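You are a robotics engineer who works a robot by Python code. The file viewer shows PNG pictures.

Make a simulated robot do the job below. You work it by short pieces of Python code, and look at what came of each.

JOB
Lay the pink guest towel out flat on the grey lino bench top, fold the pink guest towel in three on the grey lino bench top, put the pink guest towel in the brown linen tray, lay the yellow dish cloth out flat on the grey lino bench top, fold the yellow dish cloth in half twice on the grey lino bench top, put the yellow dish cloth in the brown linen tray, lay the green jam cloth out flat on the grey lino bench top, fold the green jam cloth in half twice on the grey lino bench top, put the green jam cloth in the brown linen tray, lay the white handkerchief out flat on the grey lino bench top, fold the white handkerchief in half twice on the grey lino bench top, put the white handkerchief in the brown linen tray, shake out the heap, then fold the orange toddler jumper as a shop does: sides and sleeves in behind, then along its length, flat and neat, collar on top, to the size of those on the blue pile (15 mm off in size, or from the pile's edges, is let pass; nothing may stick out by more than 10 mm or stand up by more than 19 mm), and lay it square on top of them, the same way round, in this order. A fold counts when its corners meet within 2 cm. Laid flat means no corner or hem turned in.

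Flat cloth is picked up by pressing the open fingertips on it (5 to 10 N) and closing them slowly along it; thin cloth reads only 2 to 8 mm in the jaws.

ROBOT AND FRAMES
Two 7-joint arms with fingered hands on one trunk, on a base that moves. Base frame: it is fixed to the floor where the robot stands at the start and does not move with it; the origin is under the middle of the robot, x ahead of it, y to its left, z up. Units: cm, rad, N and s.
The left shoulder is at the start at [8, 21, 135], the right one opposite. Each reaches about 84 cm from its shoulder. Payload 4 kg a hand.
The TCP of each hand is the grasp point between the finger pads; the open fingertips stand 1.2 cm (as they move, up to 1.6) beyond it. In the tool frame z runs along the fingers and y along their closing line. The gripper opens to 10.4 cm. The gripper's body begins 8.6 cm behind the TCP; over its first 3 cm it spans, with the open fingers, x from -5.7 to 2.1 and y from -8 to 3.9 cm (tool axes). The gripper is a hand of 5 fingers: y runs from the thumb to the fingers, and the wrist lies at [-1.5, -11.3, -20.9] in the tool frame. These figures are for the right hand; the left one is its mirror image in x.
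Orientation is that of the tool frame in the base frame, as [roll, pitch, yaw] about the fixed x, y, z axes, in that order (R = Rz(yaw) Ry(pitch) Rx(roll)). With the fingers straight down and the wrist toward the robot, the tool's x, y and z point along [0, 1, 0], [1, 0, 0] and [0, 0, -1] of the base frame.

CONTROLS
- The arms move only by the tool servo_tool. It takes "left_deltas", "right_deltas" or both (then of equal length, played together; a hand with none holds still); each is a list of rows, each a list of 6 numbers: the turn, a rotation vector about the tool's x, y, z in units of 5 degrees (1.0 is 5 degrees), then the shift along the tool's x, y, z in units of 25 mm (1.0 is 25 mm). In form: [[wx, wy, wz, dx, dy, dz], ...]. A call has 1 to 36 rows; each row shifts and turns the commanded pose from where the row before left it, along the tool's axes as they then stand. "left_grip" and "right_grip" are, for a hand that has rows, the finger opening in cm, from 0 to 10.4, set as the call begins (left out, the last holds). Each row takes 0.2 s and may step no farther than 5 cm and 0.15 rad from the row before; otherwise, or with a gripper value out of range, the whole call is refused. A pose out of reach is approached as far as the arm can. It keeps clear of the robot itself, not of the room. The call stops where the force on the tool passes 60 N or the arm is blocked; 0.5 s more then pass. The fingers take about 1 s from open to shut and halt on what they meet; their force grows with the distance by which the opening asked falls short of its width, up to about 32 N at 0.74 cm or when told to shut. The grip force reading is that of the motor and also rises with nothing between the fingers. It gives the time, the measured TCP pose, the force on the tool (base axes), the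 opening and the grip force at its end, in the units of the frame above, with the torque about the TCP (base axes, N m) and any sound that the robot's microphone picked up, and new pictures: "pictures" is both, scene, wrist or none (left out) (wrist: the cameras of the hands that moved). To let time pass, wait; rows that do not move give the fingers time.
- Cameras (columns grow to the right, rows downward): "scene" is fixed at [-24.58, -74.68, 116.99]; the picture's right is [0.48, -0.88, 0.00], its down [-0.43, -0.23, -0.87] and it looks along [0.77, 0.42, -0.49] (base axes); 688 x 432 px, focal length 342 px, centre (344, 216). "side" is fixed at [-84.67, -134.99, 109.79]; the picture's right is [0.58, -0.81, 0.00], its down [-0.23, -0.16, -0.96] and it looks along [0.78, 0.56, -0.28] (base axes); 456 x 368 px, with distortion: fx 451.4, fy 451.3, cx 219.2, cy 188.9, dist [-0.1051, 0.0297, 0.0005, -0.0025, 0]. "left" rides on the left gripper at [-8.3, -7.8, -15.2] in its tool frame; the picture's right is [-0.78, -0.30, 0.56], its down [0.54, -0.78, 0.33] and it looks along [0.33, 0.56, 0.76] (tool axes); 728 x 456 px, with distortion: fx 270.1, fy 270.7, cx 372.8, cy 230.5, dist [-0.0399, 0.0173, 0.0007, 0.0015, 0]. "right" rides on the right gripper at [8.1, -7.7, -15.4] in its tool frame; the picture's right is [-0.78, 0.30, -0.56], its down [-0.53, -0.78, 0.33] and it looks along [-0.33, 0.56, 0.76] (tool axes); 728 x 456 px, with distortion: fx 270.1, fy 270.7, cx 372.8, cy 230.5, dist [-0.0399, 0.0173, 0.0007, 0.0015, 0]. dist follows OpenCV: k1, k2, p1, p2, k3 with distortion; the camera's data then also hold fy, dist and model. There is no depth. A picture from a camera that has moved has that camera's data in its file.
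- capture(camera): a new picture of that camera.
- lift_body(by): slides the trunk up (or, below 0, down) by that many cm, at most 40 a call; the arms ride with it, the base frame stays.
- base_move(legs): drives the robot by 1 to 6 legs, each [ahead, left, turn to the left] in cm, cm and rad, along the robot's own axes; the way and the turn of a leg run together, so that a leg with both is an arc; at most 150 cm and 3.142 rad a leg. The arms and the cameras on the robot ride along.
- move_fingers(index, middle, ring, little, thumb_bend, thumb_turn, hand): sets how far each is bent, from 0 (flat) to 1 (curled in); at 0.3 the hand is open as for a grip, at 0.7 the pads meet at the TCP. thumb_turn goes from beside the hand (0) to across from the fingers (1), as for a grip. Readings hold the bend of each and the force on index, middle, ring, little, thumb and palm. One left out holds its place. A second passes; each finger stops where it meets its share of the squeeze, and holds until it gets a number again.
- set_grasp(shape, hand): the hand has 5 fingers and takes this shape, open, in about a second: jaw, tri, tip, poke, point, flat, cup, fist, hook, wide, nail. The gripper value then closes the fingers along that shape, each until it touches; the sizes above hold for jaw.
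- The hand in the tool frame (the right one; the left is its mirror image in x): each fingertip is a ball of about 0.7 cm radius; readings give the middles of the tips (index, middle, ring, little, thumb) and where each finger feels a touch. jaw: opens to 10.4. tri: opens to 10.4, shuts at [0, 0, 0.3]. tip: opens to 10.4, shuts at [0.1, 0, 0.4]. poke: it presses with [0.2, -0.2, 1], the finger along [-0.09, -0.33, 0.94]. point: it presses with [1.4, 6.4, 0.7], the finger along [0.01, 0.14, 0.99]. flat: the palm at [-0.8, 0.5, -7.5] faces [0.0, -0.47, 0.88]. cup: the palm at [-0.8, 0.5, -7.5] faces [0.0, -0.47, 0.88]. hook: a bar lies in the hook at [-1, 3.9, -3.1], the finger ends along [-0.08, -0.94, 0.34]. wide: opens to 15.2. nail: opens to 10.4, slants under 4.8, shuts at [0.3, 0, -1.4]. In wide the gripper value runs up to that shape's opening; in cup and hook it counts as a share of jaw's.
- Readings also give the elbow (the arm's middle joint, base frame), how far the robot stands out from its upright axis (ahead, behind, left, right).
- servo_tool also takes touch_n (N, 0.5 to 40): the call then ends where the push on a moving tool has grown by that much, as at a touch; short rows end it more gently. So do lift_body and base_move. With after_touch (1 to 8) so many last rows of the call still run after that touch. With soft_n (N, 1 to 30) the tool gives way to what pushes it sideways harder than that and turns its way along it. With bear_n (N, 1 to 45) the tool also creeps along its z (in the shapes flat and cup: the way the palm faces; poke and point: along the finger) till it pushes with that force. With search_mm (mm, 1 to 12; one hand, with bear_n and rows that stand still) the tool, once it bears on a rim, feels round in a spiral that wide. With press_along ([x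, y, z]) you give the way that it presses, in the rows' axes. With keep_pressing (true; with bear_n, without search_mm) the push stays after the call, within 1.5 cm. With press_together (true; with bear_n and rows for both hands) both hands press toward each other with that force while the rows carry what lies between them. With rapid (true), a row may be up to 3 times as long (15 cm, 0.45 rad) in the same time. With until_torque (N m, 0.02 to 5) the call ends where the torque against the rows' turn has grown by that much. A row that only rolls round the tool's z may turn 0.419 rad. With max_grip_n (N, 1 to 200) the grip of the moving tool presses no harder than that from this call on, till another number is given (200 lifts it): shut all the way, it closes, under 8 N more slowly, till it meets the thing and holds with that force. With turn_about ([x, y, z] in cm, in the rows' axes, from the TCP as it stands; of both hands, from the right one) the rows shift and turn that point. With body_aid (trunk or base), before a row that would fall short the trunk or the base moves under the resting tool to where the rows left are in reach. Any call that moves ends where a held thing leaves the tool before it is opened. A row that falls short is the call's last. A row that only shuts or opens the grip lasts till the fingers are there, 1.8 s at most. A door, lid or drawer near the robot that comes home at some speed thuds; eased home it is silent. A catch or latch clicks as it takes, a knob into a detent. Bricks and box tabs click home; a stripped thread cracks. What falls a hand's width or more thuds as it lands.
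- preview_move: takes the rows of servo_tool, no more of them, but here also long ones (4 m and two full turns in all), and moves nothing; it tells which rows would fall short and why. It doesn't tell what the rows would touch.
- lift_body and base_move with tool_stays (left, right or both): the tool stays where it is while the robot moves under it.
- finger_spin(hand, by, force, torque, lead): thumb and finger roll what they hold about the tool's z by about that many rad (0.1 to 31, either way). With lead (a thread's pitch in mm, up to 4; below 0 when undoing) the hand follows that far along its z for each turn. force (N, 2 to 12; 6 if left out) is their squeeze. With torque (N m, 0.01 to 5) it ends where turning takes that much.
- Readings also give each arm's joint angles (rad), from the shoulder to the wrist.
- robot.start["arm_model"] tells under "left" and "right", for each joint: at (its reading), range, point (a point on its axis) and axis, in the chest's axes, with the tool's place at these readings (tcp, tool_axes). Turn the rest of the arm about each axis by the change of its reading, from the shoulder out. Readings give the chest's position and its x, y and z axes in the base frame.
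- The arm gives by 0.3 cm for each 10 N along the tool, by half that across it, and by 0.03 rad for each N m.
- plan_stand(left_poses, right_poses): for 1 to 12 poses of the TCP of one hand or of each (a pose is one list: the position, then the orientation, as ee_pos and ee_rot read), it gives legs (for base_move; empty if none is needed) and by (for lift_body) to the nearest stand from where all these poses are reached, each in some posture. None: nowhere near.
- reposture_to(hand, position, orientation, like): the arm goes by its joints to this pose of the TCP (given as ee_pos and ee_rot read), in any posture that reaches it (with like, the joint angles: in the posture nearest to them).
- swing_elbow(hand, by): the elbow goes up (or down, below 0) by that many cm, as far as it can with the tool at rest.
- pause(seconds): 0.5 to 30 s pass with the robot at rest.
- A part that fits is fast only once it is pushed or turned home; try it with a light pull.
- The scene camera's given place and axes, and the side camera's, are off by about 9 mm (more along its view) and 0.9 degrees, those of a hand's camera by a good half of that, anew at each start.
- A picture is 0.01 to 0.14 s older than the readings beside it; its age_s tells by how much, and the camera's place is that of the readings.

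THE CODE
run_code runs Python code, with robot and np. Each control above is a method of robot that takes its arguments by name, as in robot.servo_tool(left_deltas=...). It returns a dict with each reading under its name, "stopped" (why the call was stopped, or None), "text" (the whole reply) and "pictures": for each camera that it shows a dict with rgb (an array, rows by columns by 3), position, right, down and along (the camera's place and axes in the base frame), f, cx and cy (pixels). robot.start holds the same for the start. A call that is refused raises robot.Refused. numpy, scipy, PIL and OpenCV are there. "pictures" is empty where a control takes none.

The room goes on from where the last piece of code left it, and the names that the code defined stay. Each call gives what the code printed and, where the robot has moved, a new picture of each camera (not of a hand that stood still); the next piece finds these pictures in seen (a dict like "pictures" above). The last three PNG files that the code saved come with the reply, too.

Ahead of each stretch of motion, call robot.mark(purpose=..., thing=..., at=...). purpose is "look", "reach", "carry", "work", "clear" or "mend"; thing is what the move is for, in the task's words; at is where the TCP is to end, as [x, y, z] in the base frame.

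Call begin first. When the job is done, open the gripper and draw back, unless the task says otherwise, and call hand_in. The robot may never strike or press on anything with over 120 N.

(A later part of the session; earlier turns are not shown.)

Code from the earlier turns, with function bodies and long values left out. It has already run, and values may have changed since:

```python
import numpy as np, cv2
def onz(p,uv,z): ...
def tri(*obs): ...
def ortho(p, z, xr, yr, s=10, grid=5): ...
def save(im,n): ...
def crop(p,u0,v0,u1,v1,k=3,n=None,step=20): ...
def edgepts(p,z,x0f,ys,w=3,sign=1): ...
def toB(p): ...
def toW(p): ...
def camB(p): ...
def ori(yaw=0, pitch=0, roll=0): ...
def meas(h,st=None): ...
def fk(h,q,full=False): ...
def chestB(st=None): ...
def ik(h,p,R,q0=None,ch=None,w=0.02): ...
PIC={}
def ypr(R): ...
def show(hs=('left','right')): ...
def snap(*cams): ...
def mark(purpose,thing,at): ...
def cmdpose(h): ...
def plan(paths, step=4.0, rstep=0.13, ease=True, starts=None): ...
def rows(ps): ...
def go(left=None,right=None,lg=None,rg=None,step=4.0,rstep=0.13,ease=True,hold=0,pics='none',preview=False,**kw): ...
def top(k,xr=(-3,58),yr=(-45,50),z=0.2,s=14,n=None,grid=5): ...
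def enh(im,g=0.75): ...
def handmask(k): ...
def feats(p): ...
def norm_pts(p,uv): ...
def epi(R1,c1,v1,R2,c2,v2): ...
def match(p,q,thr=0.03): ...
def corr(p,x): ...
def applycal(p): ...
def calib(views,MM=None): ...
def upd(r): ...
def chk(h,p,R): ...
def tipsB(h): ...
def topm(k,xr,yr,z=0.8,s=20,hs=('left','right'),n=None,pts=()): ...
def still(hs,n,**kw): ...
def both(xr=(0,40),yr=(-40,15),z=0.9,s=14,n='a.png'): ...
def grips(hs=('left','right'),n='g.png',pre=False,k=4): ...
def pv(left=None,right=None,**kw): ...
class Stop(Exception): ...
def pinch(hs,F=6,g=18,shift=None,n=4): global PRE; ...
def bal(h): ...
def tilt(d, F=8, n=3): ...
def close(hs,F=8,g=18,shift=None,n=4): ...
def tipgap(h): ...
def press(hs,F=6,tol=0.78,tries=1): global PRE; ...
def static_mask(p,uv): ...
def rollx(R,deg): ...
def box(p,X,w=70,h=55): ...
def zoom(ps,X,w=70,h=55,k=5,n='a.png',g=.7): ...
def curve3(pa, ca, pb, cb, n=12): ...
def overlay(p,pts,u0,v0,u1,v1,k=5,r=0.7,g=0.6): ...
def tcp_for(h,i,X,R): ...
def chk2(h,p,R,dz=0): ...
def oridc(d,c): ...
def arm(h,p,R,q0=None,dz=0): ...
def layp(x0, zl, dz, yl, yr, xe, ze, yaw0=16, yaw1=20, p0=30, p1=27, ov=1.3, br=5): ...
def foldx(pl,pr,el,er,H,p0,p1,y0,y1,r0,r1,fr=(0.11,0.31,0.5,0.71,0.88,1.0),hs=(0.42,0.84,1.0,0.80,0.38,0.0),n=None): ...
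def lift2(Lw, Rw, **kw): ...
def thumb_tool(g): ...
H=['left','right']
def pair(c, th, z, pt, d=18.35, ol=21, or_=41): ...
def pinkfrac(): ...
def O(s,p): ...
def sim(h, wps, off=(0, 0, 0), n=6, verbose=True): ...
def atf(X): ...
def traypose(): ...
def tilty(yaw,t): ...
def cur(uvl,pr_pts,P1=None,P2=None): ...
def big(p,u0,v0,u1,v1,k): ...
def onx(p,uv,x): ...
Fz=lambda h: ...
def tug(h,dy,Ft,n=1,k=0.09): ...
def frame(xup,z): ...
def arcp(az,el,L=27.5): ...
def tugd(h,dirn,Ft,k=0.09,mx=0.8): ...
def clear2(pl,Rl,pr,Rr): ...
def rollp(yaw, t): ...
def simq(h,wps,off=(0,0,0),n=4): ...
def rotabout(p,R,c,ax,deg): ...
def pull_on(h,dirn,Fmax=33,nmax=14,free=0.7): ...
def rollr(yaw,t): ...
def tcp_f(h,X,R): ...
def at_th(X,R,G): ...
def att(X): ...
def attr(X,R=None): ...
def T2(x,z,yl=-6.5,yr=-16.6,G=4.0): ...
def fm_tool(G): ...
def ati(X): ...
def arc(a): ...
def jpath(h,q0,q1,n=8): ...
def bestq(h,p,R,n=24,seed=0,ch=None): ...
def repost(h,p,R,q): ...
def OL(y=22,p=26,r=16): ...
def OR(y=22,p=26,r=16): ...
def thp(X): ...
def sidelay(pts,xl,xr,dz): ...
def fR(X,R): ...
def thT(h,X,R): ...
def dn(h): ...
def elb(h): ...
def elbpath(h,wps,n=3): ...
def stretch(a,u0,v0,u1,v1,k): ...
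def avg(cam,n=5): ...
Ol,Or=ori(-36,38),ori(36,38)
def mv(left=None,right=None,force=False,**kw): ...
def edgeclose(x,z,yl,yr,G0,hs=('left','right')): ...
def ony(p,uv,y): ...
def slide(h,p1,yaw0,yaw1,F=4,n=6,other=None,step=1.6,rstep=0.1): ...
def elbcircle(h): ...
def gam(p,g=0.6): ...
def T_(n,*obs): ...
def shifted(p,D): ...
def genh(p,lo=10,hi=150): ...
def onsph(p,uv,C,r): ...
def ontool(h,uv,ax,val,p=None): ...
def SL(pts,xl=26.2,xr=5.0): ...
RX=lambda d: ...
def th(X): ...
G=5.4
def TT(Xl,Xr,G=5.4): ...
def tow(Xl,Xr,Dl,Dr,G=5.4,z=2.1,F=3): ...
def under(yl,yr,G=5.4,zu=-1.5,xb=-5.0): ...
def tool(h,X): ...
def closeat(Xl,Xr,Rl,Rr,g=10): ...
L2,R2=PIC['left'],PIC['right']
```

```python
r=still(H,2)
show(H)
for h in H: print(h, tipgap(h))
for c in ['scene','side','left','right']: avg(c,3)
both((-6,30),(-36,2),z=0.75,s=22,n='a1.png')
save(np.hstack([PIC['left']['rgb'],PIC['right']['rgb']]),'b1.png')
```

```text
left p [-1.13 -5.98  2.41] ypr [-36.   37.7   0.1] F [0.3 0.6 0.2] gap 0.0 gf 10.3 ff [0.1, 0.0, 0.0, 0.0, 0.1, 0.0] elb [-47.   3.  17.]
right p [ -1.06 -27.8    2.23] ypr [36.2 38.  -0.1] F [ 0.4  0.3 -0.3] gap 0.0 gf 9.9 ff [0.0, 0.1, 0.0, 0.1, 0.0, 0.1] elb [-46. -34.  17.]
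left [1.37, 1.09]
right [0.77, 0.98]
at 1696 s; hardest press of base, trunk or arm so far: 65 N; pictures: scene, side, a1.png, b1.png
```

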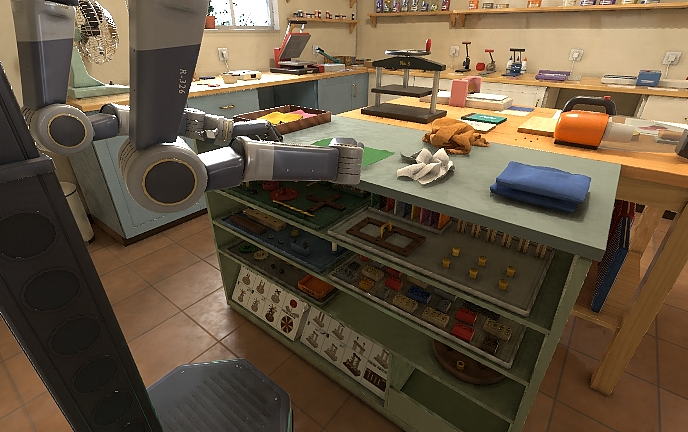

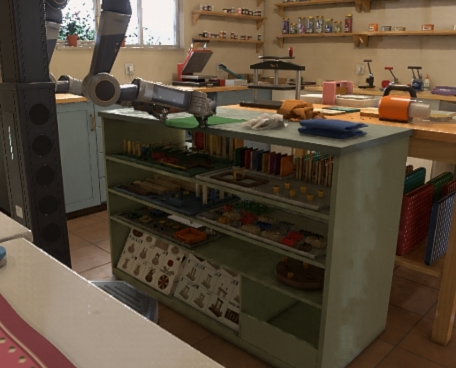

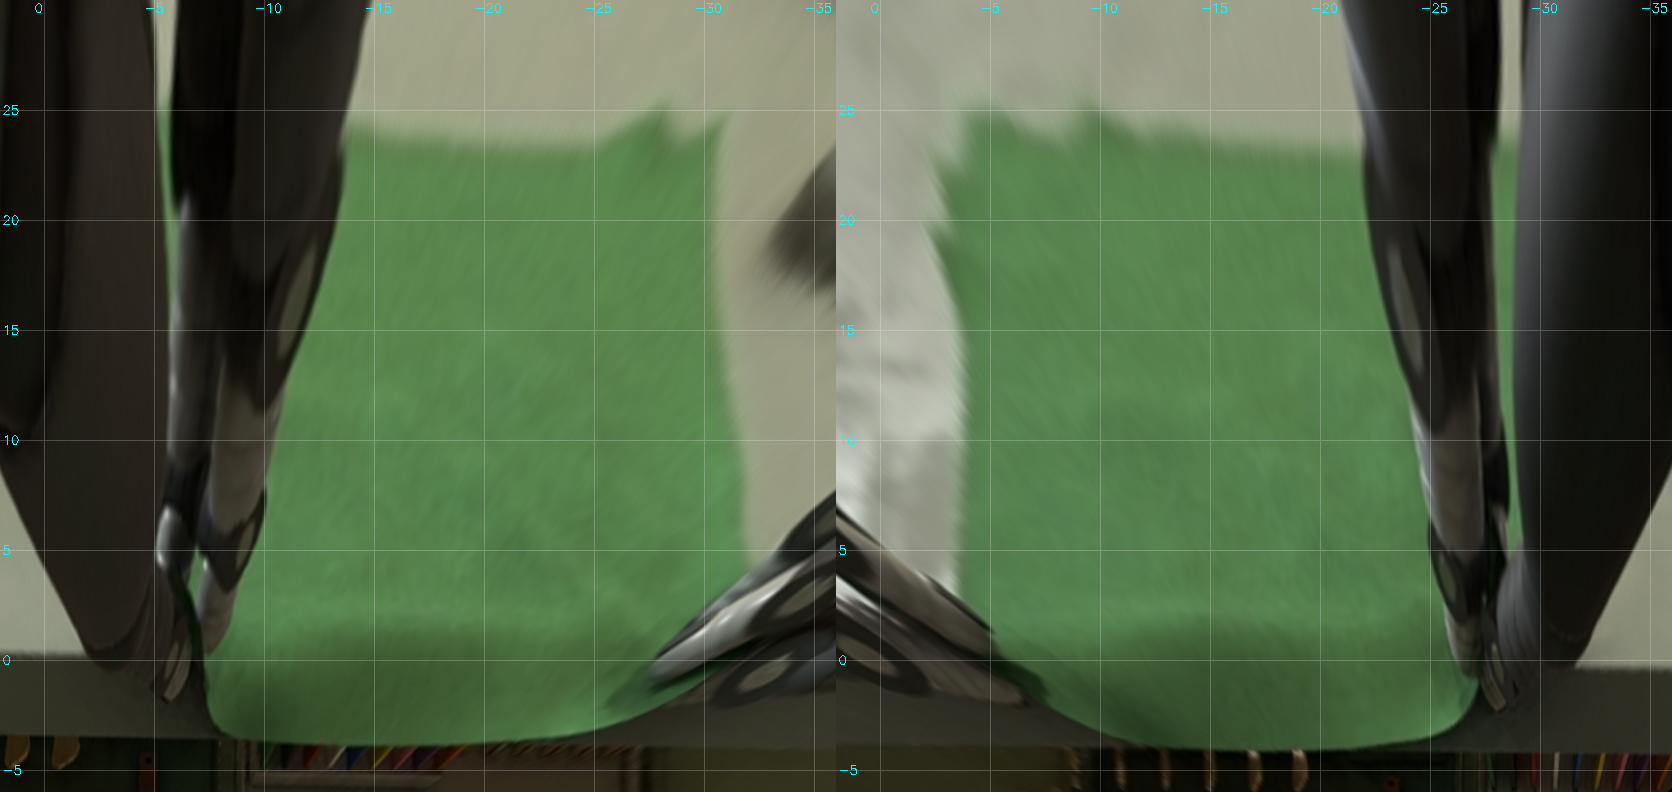

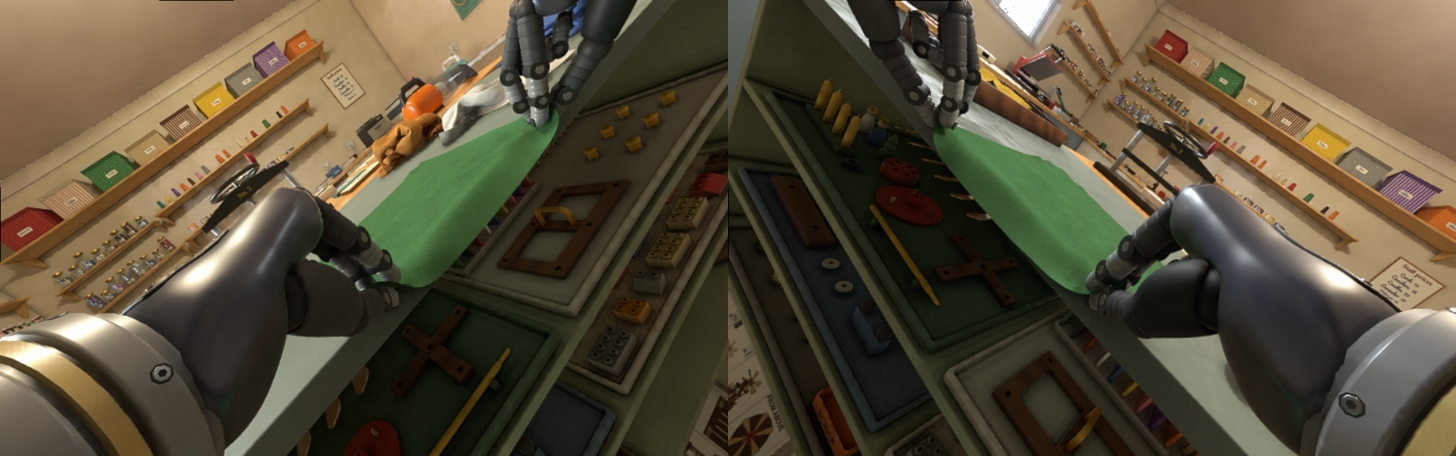

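```python
a=crop(PIC['left'],320,220,440,320,6); b=crop(PIC['left'],470,60,590,160,6)
c=crop(PIC['right'],320,220,440,320,6); d=crop(PIC['right'],160,70,280,170,6)
def arr(x): return np.array(x)
save(np.vstack([np.hstack([arr(a),arr(b)]),np.hstack([arr(c),arr(d)])]),'a1.png')
pl,pr=meas('left')[0],meas('right')[0]
W=foldx(pl,pr,(21.5,-5.6,3.6),(21.2,-27.7,3.6),7,38,12,36,22,0,8)
for h in H:
    print(h,[w[0].round(1) for w in W[h]]); print(elbpath(h,W[h]).round(0)[::3])
print(pv(W['left'],W['right']))
```

```text
left [array([ 1.4, -5.9,  5.5]), array([ 5.9, -5.9,  8.7]), array([10.2, -5.8, 10. ]), array([14.9, -5.7,  8.9]), array([18.8, -5.6,  6.1]), array([21.5, -5.6,  3.6])]
[[  2.  20. -30.]
 [  5.  21. -30.]
 [ 11.  22. -30.]
 [ 17.  22. -29.]
 [ 22.  22. -27.]
 [ 26.  22. -24.]]
right [array([  1.4, -27.8,   5.3]), array([  5.8, -27.8,   8.5]), array([ 10.1, -27.8,   9.9]), array([ 14.7, -27.7,   8.8]), array([ 18.5, -27.7,   6.1]), array([ 21.2, -27.7,   3.6])]
[[  3. -18. -30.]
 [  6. -20. -30.]
 [ 11. -24. -30.]
 [ 17. -26. -28.]
 [ 22. -27. -26.]
 [ 26. -26. -24.]]
True
at 1701 s; hardest press of base, trunk or arm so far: 65 N; pictures: scene, side, a1.png
```

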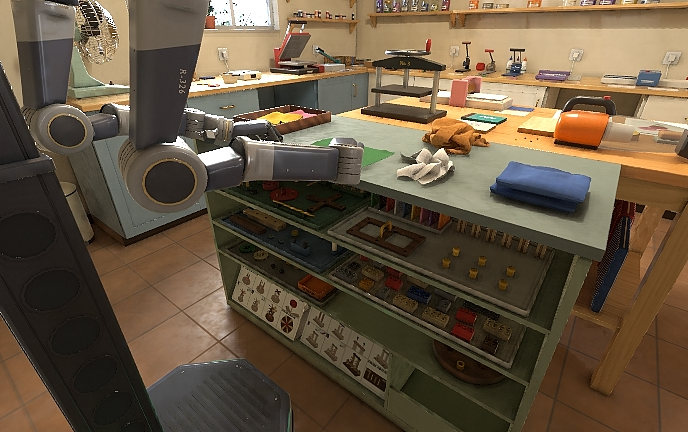

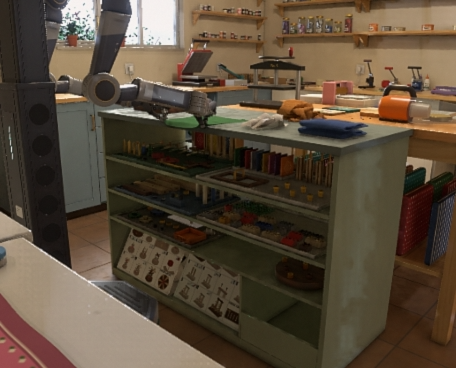

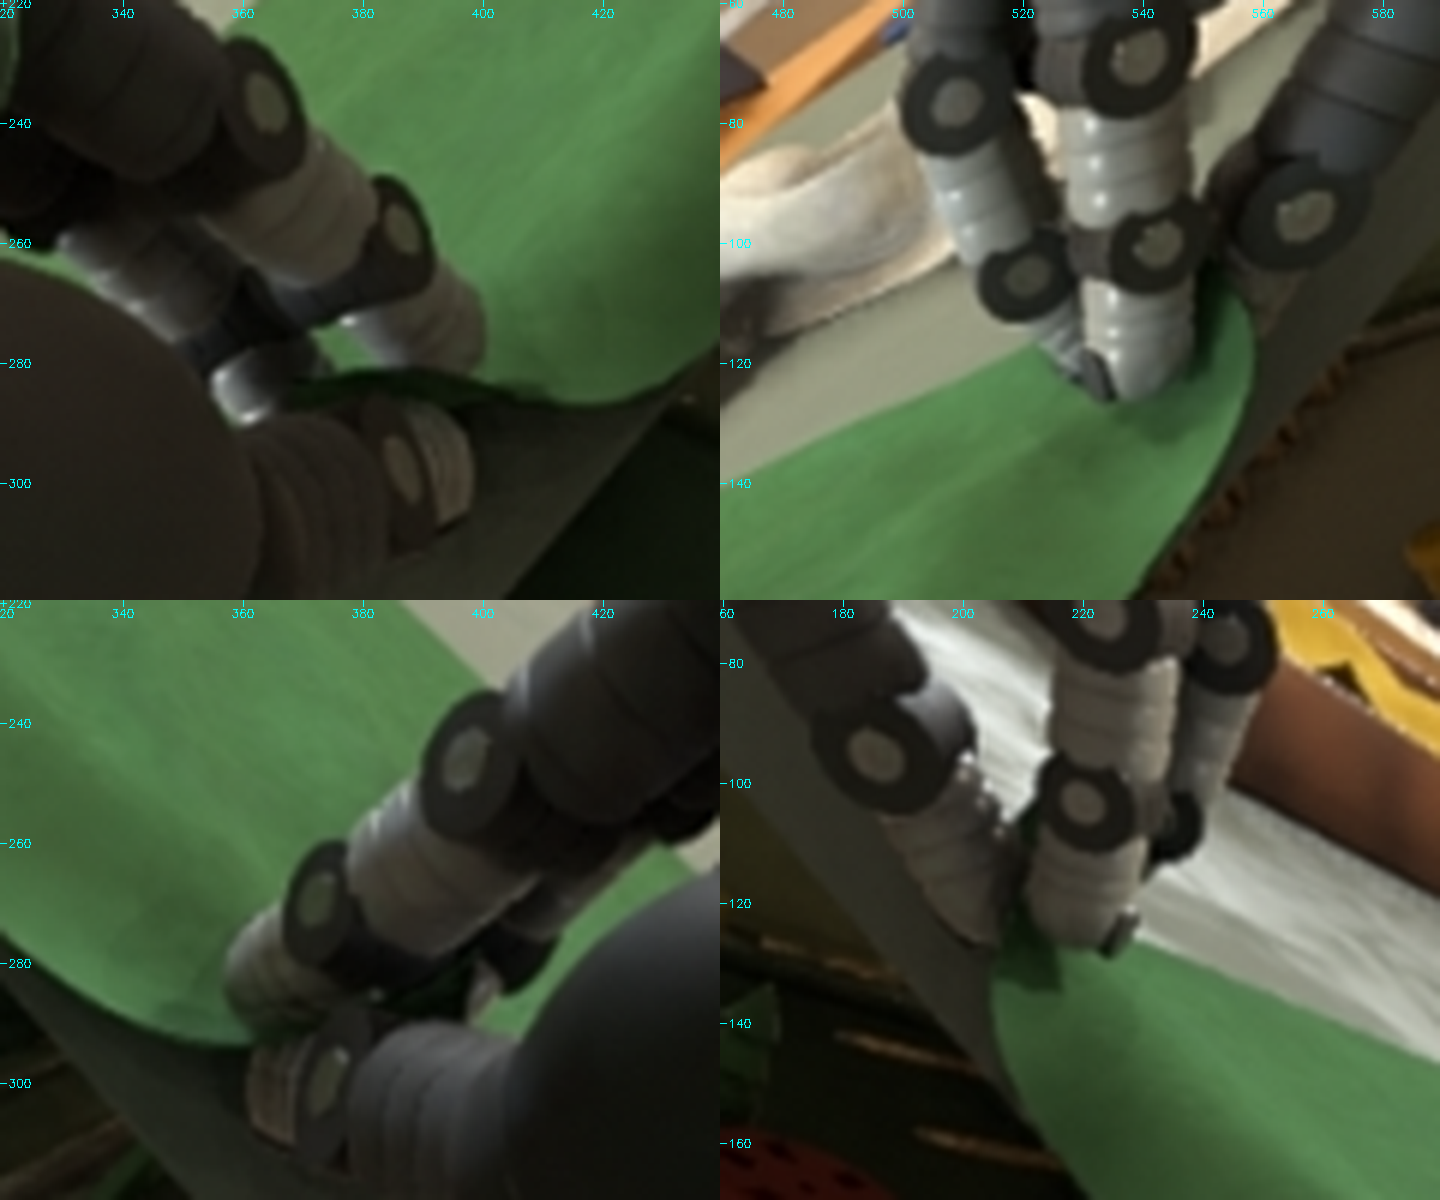

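```python
mark('work','green jam cloth',(21.3,-16.6,3.6))
r=mv(W['left'][:4],W['right'][:4],step=2.5)
show(H)
for h in H: print(h,tipgap(h))
for c in ['left','right']: avg(c,2)
both((-2,30),(-36,2),z=0.75,s=22,n='a1.png')
```

```text
left p [15.08 -5.71  8.74] ypr [-24.5  17.1  -8.2] F [ 0.1  0.3 -0.4] gap 0.0 gf 9.5 ff [0.0, 0.0, 0.1, 0.1, 0.0, 0.0] elb [-28.   6.  19.]
right p [ 14.67 -27.88   8.75] ypr [24.6 17.   8.1] F [ 0.7 -1.  -0.2] gap 0.0 gf 10.2 ff [0.0, 0.1, 0.0, 0.1, 0.0, 0.1] elb [-28. -44.  20.]
left [1.37, 1.09]
right [0.77, 0.98]
at 1709 s; hardest press of base, trunk or arm so far: 65 N; pictures: scene, right, left, side, a1.png
```

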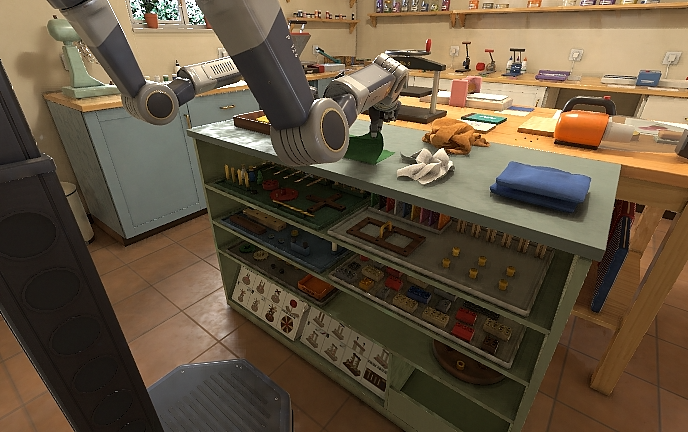

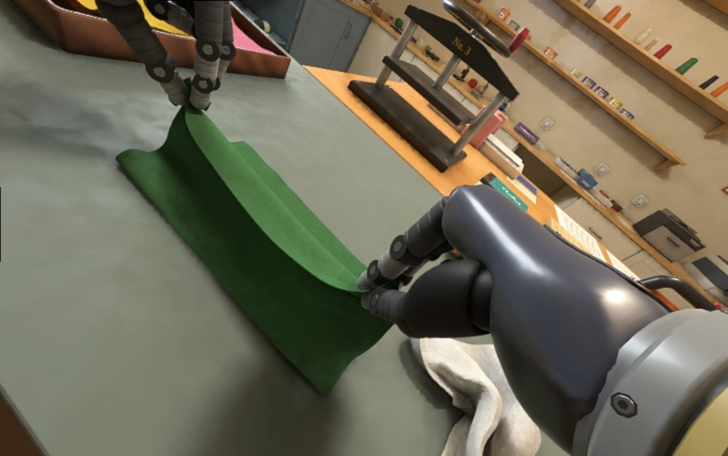

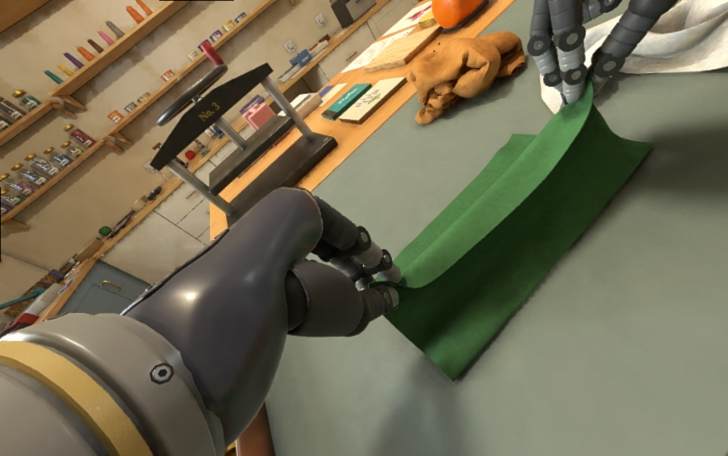

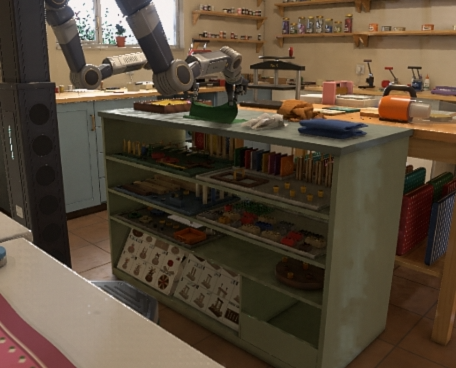

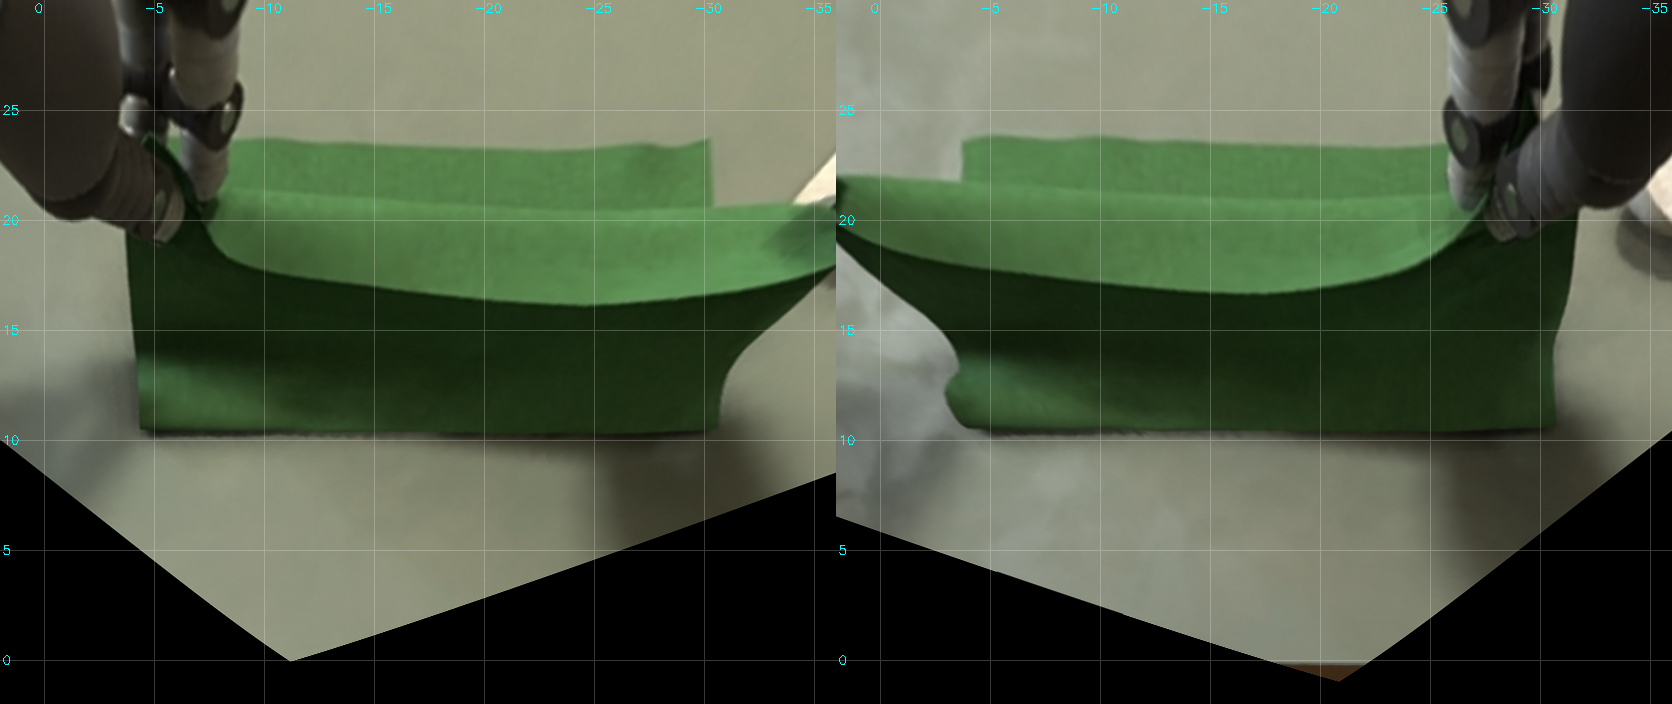

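```python
Wl=W['left'][4][1]; Wr=W['right'][4][1]
r=mv([((19.3,-5.7,6.6),Wl)],[((19.0,-27.9,6.6),Wr)],step=1.6)
show(H)
for c in ['left','right']: avg(c,2)
both((2,30),(-36,2),z=0.9,s=22,n='a1.png')
```

```text
left p [19.17 -5.58  6.59] ypr [-22.4  11.8  -8. ] F [-0.1  0.3  0.3] gap 0.0 gf 10.5 ff [0.0, 0.0, 0.0, 0.0, 0.0, 0.1] elb [-23.   5.  22.]
right p [ 19.03 -27.84   6.66] ypr [21.7 11.8  7.7] F [ 0.5 -0.7 -0.3] gap 0.0 gf 10.8 ff [0.0, 0.0, 0.1, 0.0, 0.1, 0.0] elb [-23. -43.  22.]
at 1718 s; hardest press of base, trunk or arm so far: 65 N; pictures: scene, right, left, side, a1.png
```

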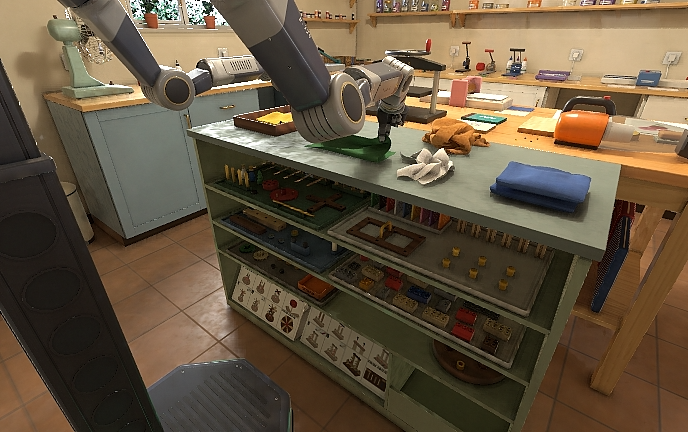

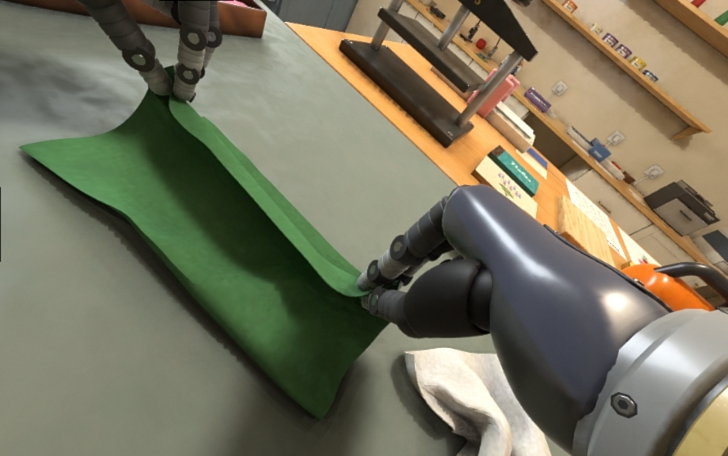

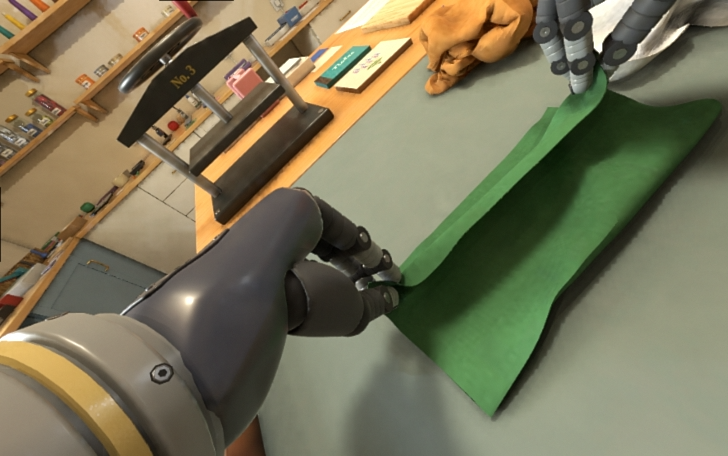

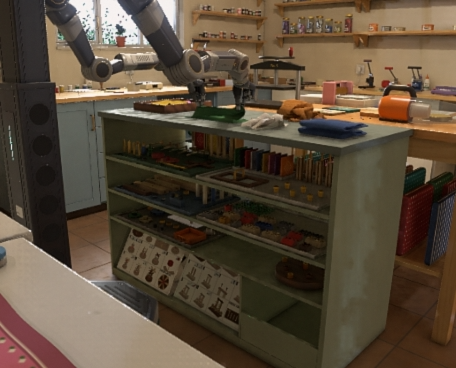

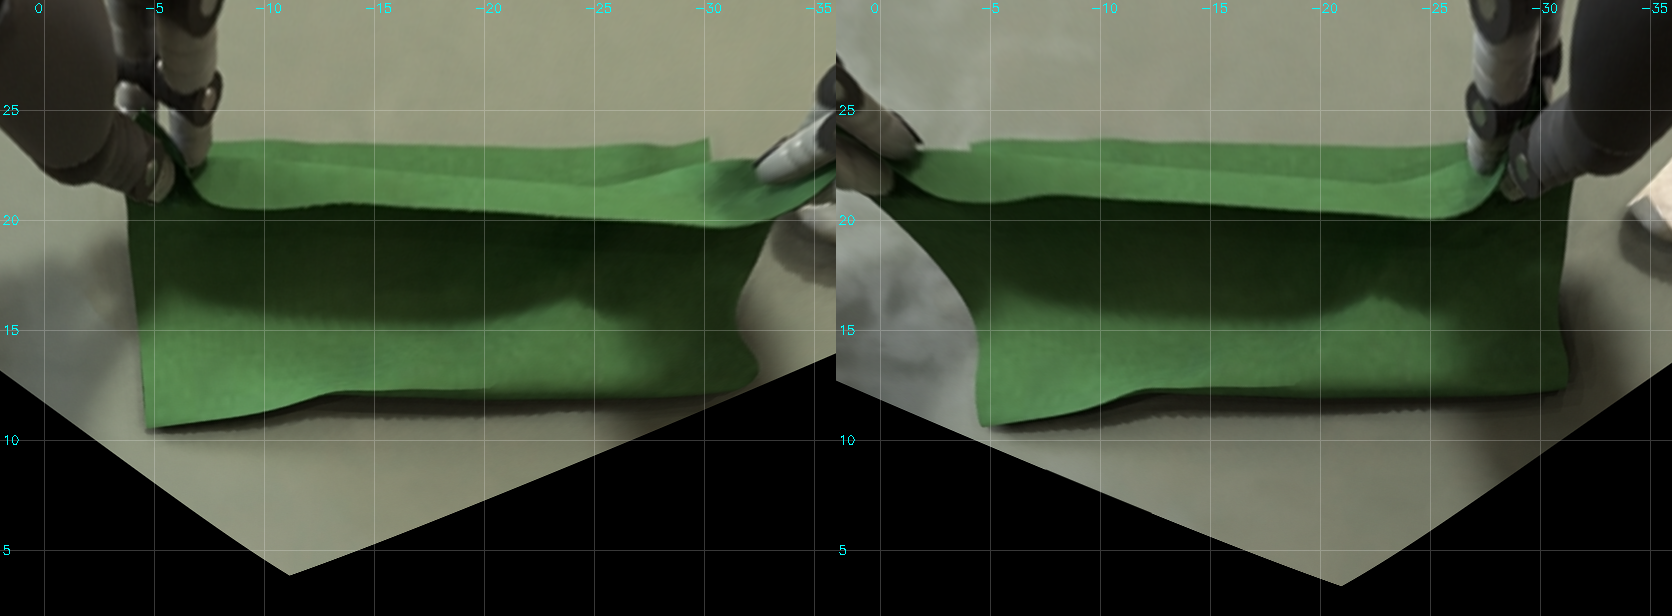

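```python
r=mv([((20.6,-5.5,6.0),Wl),((21.4,-5.5,4.5),Wl)],[((19.6,-27.9,5.7),Wr),((20.2,-27.9,4.5),Wr)],step=1.0)
show(H)
for c in ['left','right']: avg(c,2)
both((6,30),(-36,2),z=0.9,s=24,n='a1.png')
```

```text
left p [21.42 -5.62  4.52] ypr [-21.9  11.8  -7.9] F [ 0.7 -0.7  0.4] gap 0.0 gf 10.0 ff [0.0, 0.0, 0.0, 0.0, 0.0, 0.0] elb [-21.   5.  23.]
right p [ 20.31 -27.93   4.4 ] ypr [22.1 12.2  8.4] F [ 0.2  2.  -1.3] gap 0.0 gf 10.2 ff [0.0, 0.1, 0.1, 0.1, 0.1, 0.1] elb [-22. -43.  23.]
at 1727 s; hardest press of base, trunk or arm so far: 65 N; pictures: scene, right, left, side, a1.png
```

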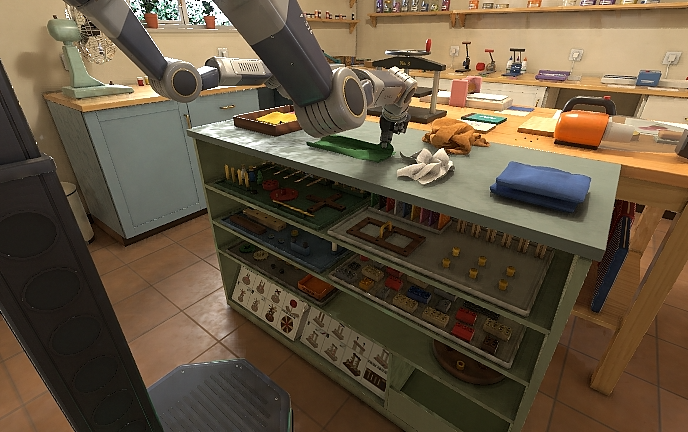

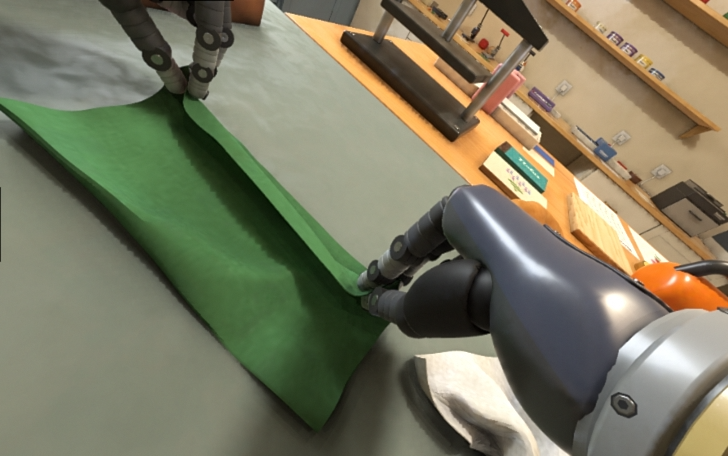

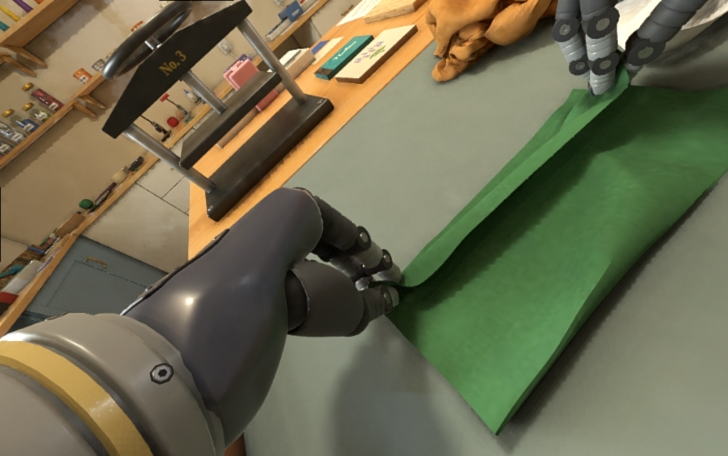

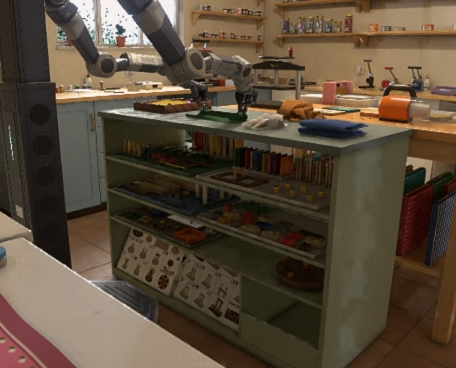

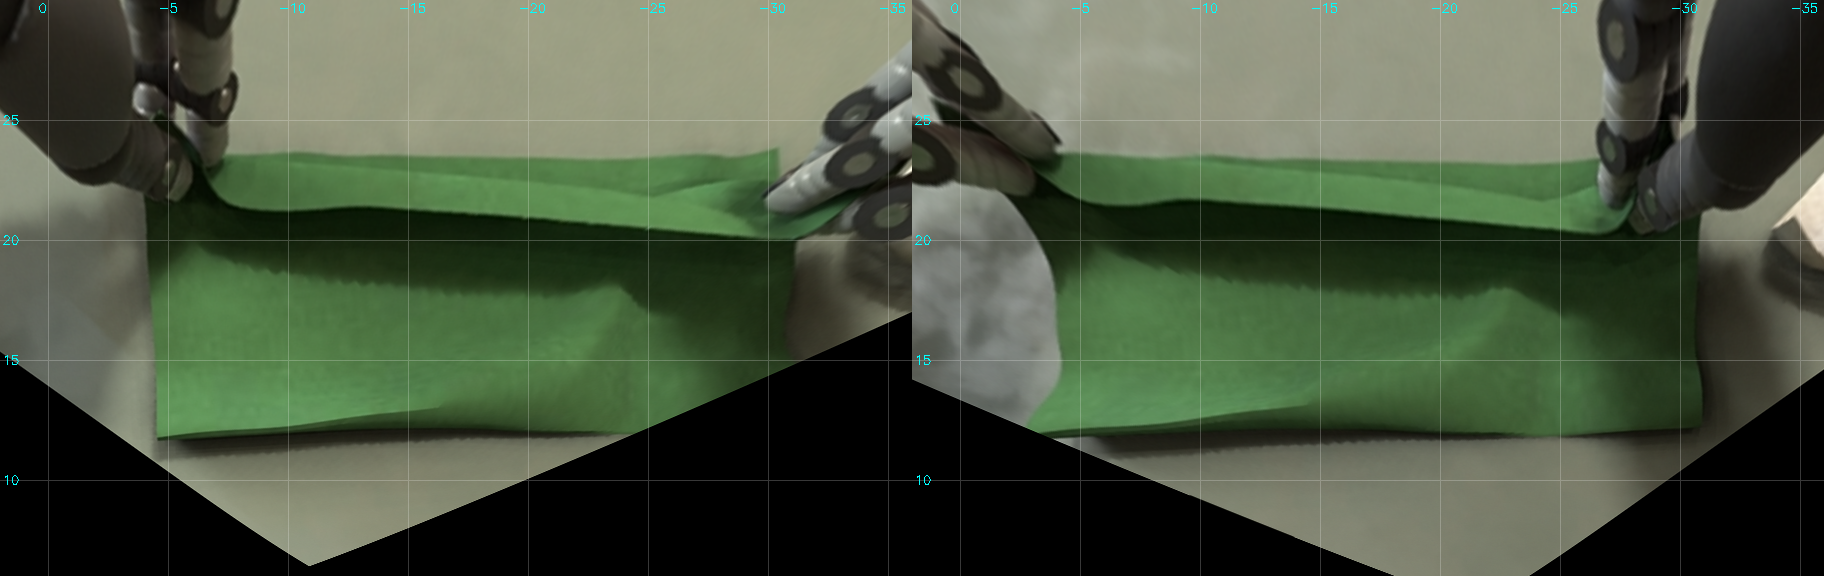

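```python
print(tipsB('left').round(1)); print(tipsB('right').round(1))
```

```text
[[21.6 -6.8  4.3]
 [22.2 -4.9  3.9]
 [21.2 -1.8 10.5]
 [21.4 -0.5 10.8]
 [20.8 -5.4  3.9]]
[[ 20.1 -27.1   4.2]
 [ 21.  -28.6   3.8]
 [ 20.1 -31.7  10.2]
 [ 20.3 -33.   10.5]
 [ 19.8 -28.2   3.8]]
at 1727 s; hardest press of base, trunk or arm so far: 65 N; pictures: none, as the robot has not moved
```

```python
r=mv([((21.7,-5.55,3.6),Wl)],[((20.65,-27.9,3.6),Wr)],step=0.8)
Xl=tipsB('left')[4]; Xr=tipsB('right')[4]; print(Xl,Xr)
G=3.6
mark('clear','green jam cloth',(27,-16.6,9))
r=mv([(at_th(Xl,Wl,G),Wl)],[(at_th(Xr,Wr,G),Wr)],lg=G,rg=G,step=0.6,ease=False,hold=1)
print(tipsB('left')[4].round(2),tipsB('right')[4].round(2))
for c in ['left','right']: avg(c,2)
both((6,30),(-36,2),z=0.9,s=24,n='a1.png')
```

```text
[21.0235524  -5.44365912  2.96326767] [ 19.88301182 -28.10556043   3.09294299]
[20.96 -5.31  2.97] [ 19.85 -28.13   3.08]
at 1736 s; hardest press of base, trunk or arm so far: 65 N; pictures: scene, right, left, side, a1.png
```

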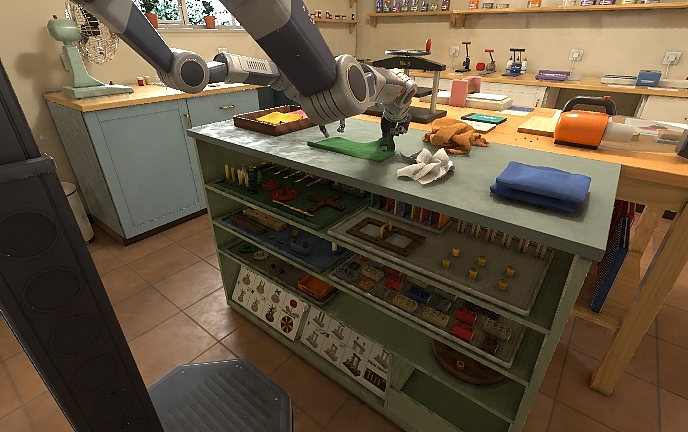

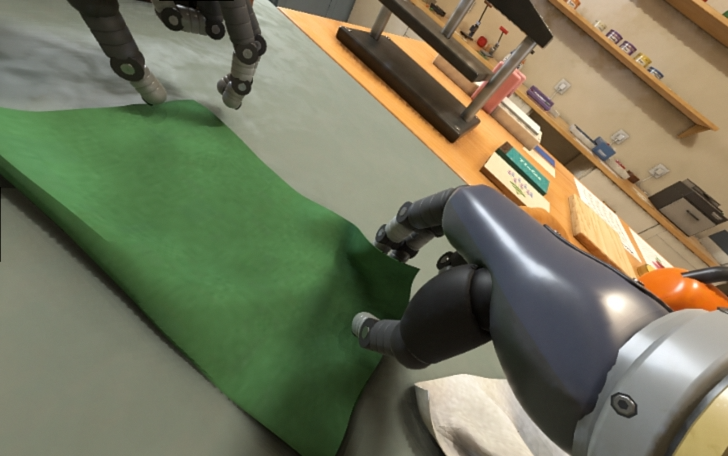

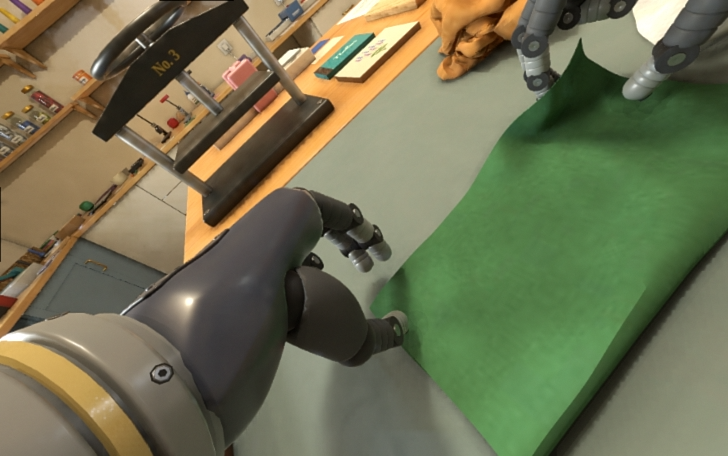

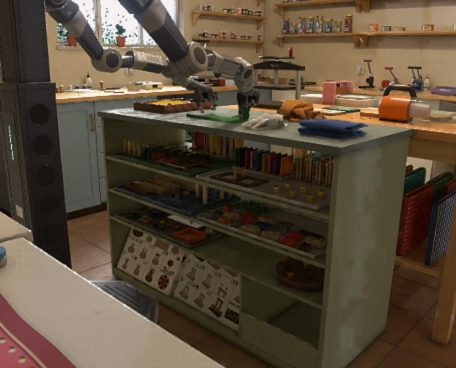

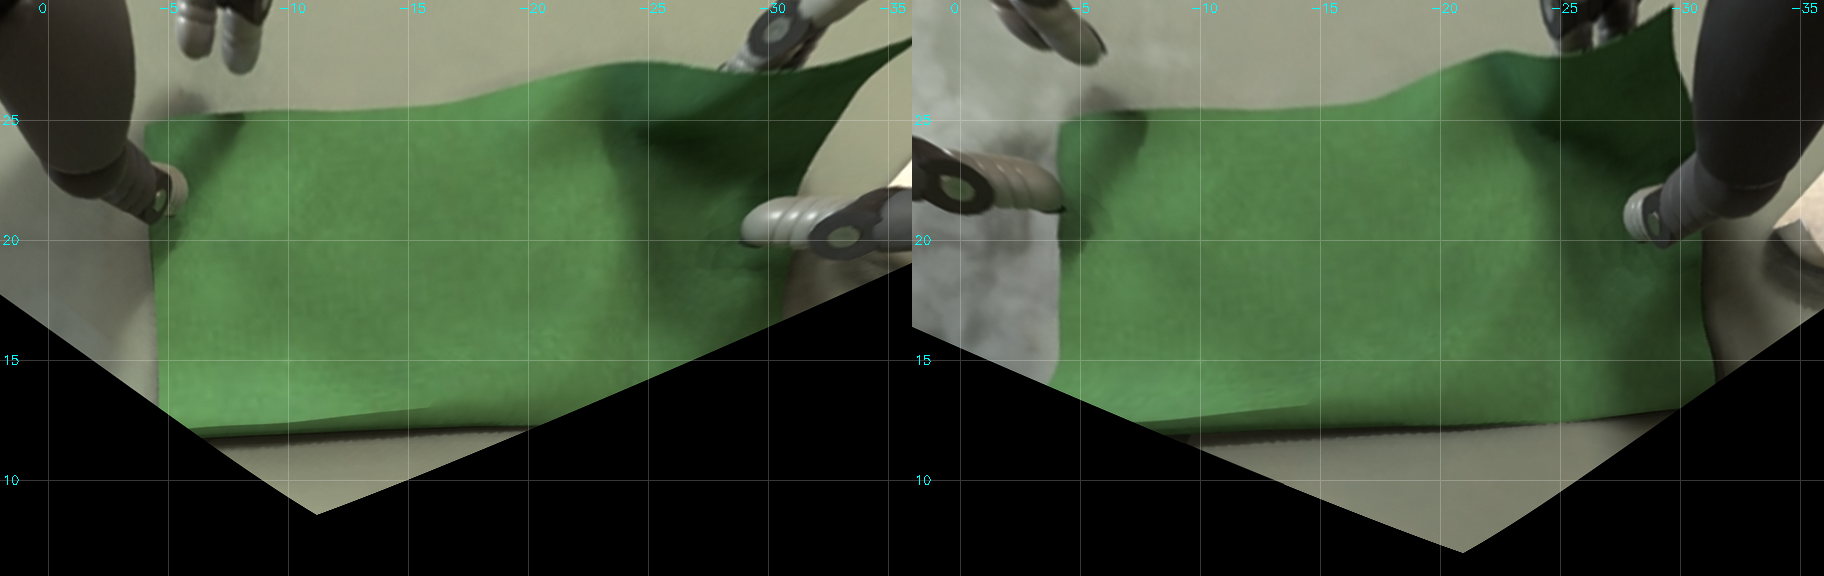

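```python
a=crop(PIC['left'],480,0,728,200,4); b=crop(PIC['right'],280,200,460,456,3)
save(a,'a1.png'); save(b,'b1.png')
T_('cornerR',(PIC['left'],(581,39)),(PIC['right'],(419.5,268)))
T_('cornerL',(PIC['left'],(371,304)),(PIC['right'],(195,100)))
print(tipsB('right').round(1))
```

```text
cornerR [ 23.8 -28.4   6. ] [0.13, 0.13]
cornerL [24.9 -4.3  0.9] [0.03, 0.03]
[[ 24.1 -25.5   4.1]
 [ 24.9 -27.1   3.9]
 [ 21.8 -30.9   8.8]
 [ 21.9 -32.1   9.3]
 [ 19.9 -28.1   3.1]]
at 1736 s; hardest press of base, trunk or arm so far: 65 N; pictures: a1.png, b1.png
```

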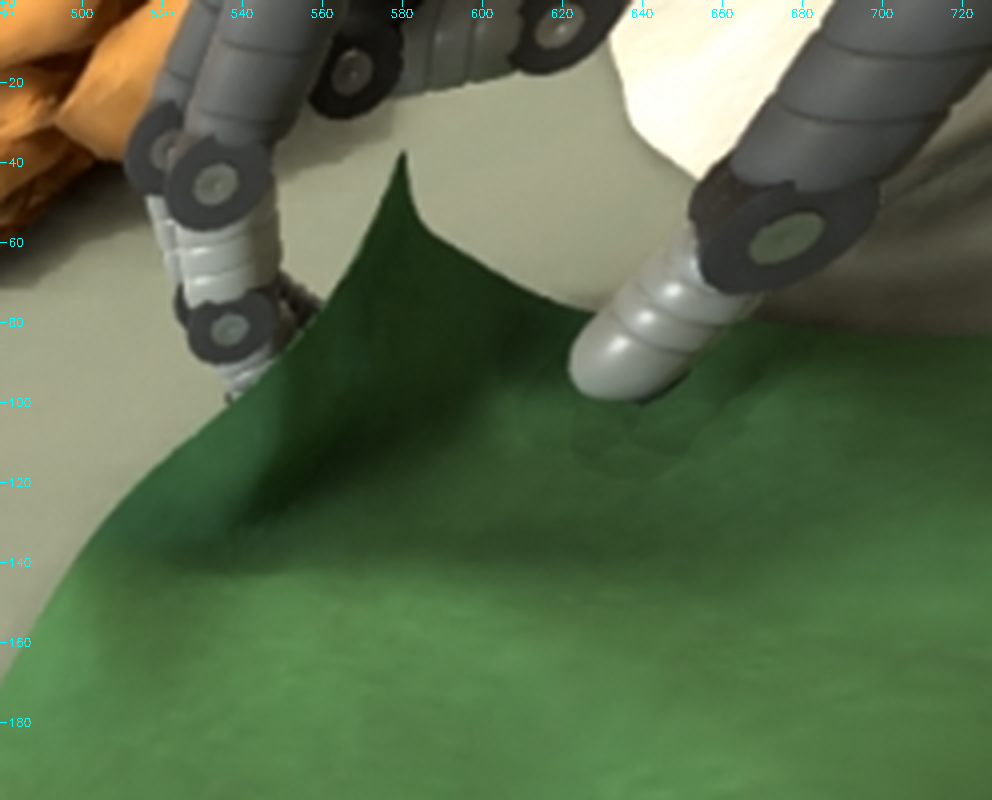

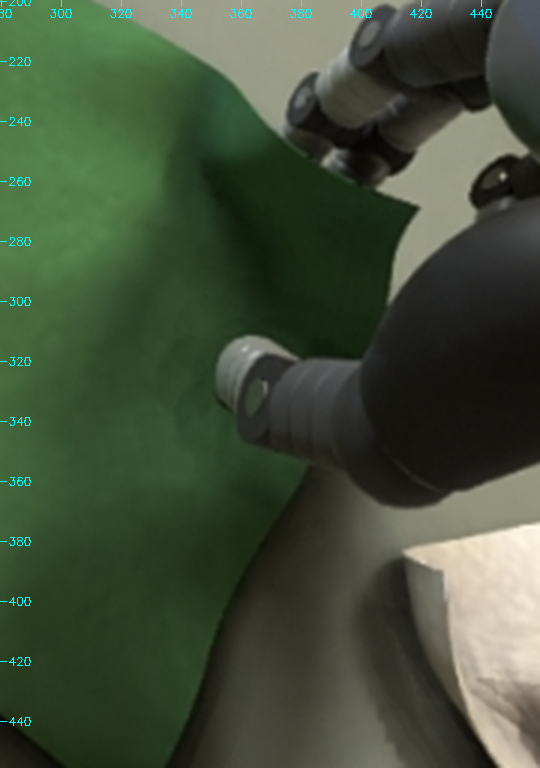

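```python
mark('mend','green jam cloth',(23,-28.3,4.2))
pl=cmdpose('left')[0]
Xr=np.array([22.6,-28.6,3.9])
r=mv(left=[(pl+[-1,1.0,4.0],Wl)],right=[(Xr-Wr@np.array([0,-0.7,0.3]),Wr)],rg=0,step=0.9,max_grip_n=10,hold=7,ease=False)
show(H); print(tipgap('right'))
for c in ['left','right']: avg(c,2)
save(crop(PIC['left'],480,0,728,200,4),'a1.png')
```

```text
left p [22.3  -5.19  7.66] ypr [-22.1  12.1  -8.1] F [-0.2 -1.1 -0.4] gap 3.52 gf 0.1 ff [0.1, 0.0, 0.0, 0.0, 0.0, 0.0] elb [-21.   6.  24.]
right p [ 23.36 -28.45   4.37] ypr [22.2 12.2  8. ] F [-0.3 -0.1 -0.4] gap 0.0 gf 10.1 ff [0.0, 0.1, 0.1, 0.0, 0.0, 0.1] elb [-19. -42.  26.]
[0.86, 0.85]
at 1739 s; hardest press of base, trunk or arm so far: 65 N; pictures: scene, right, left, side, a1.png
```

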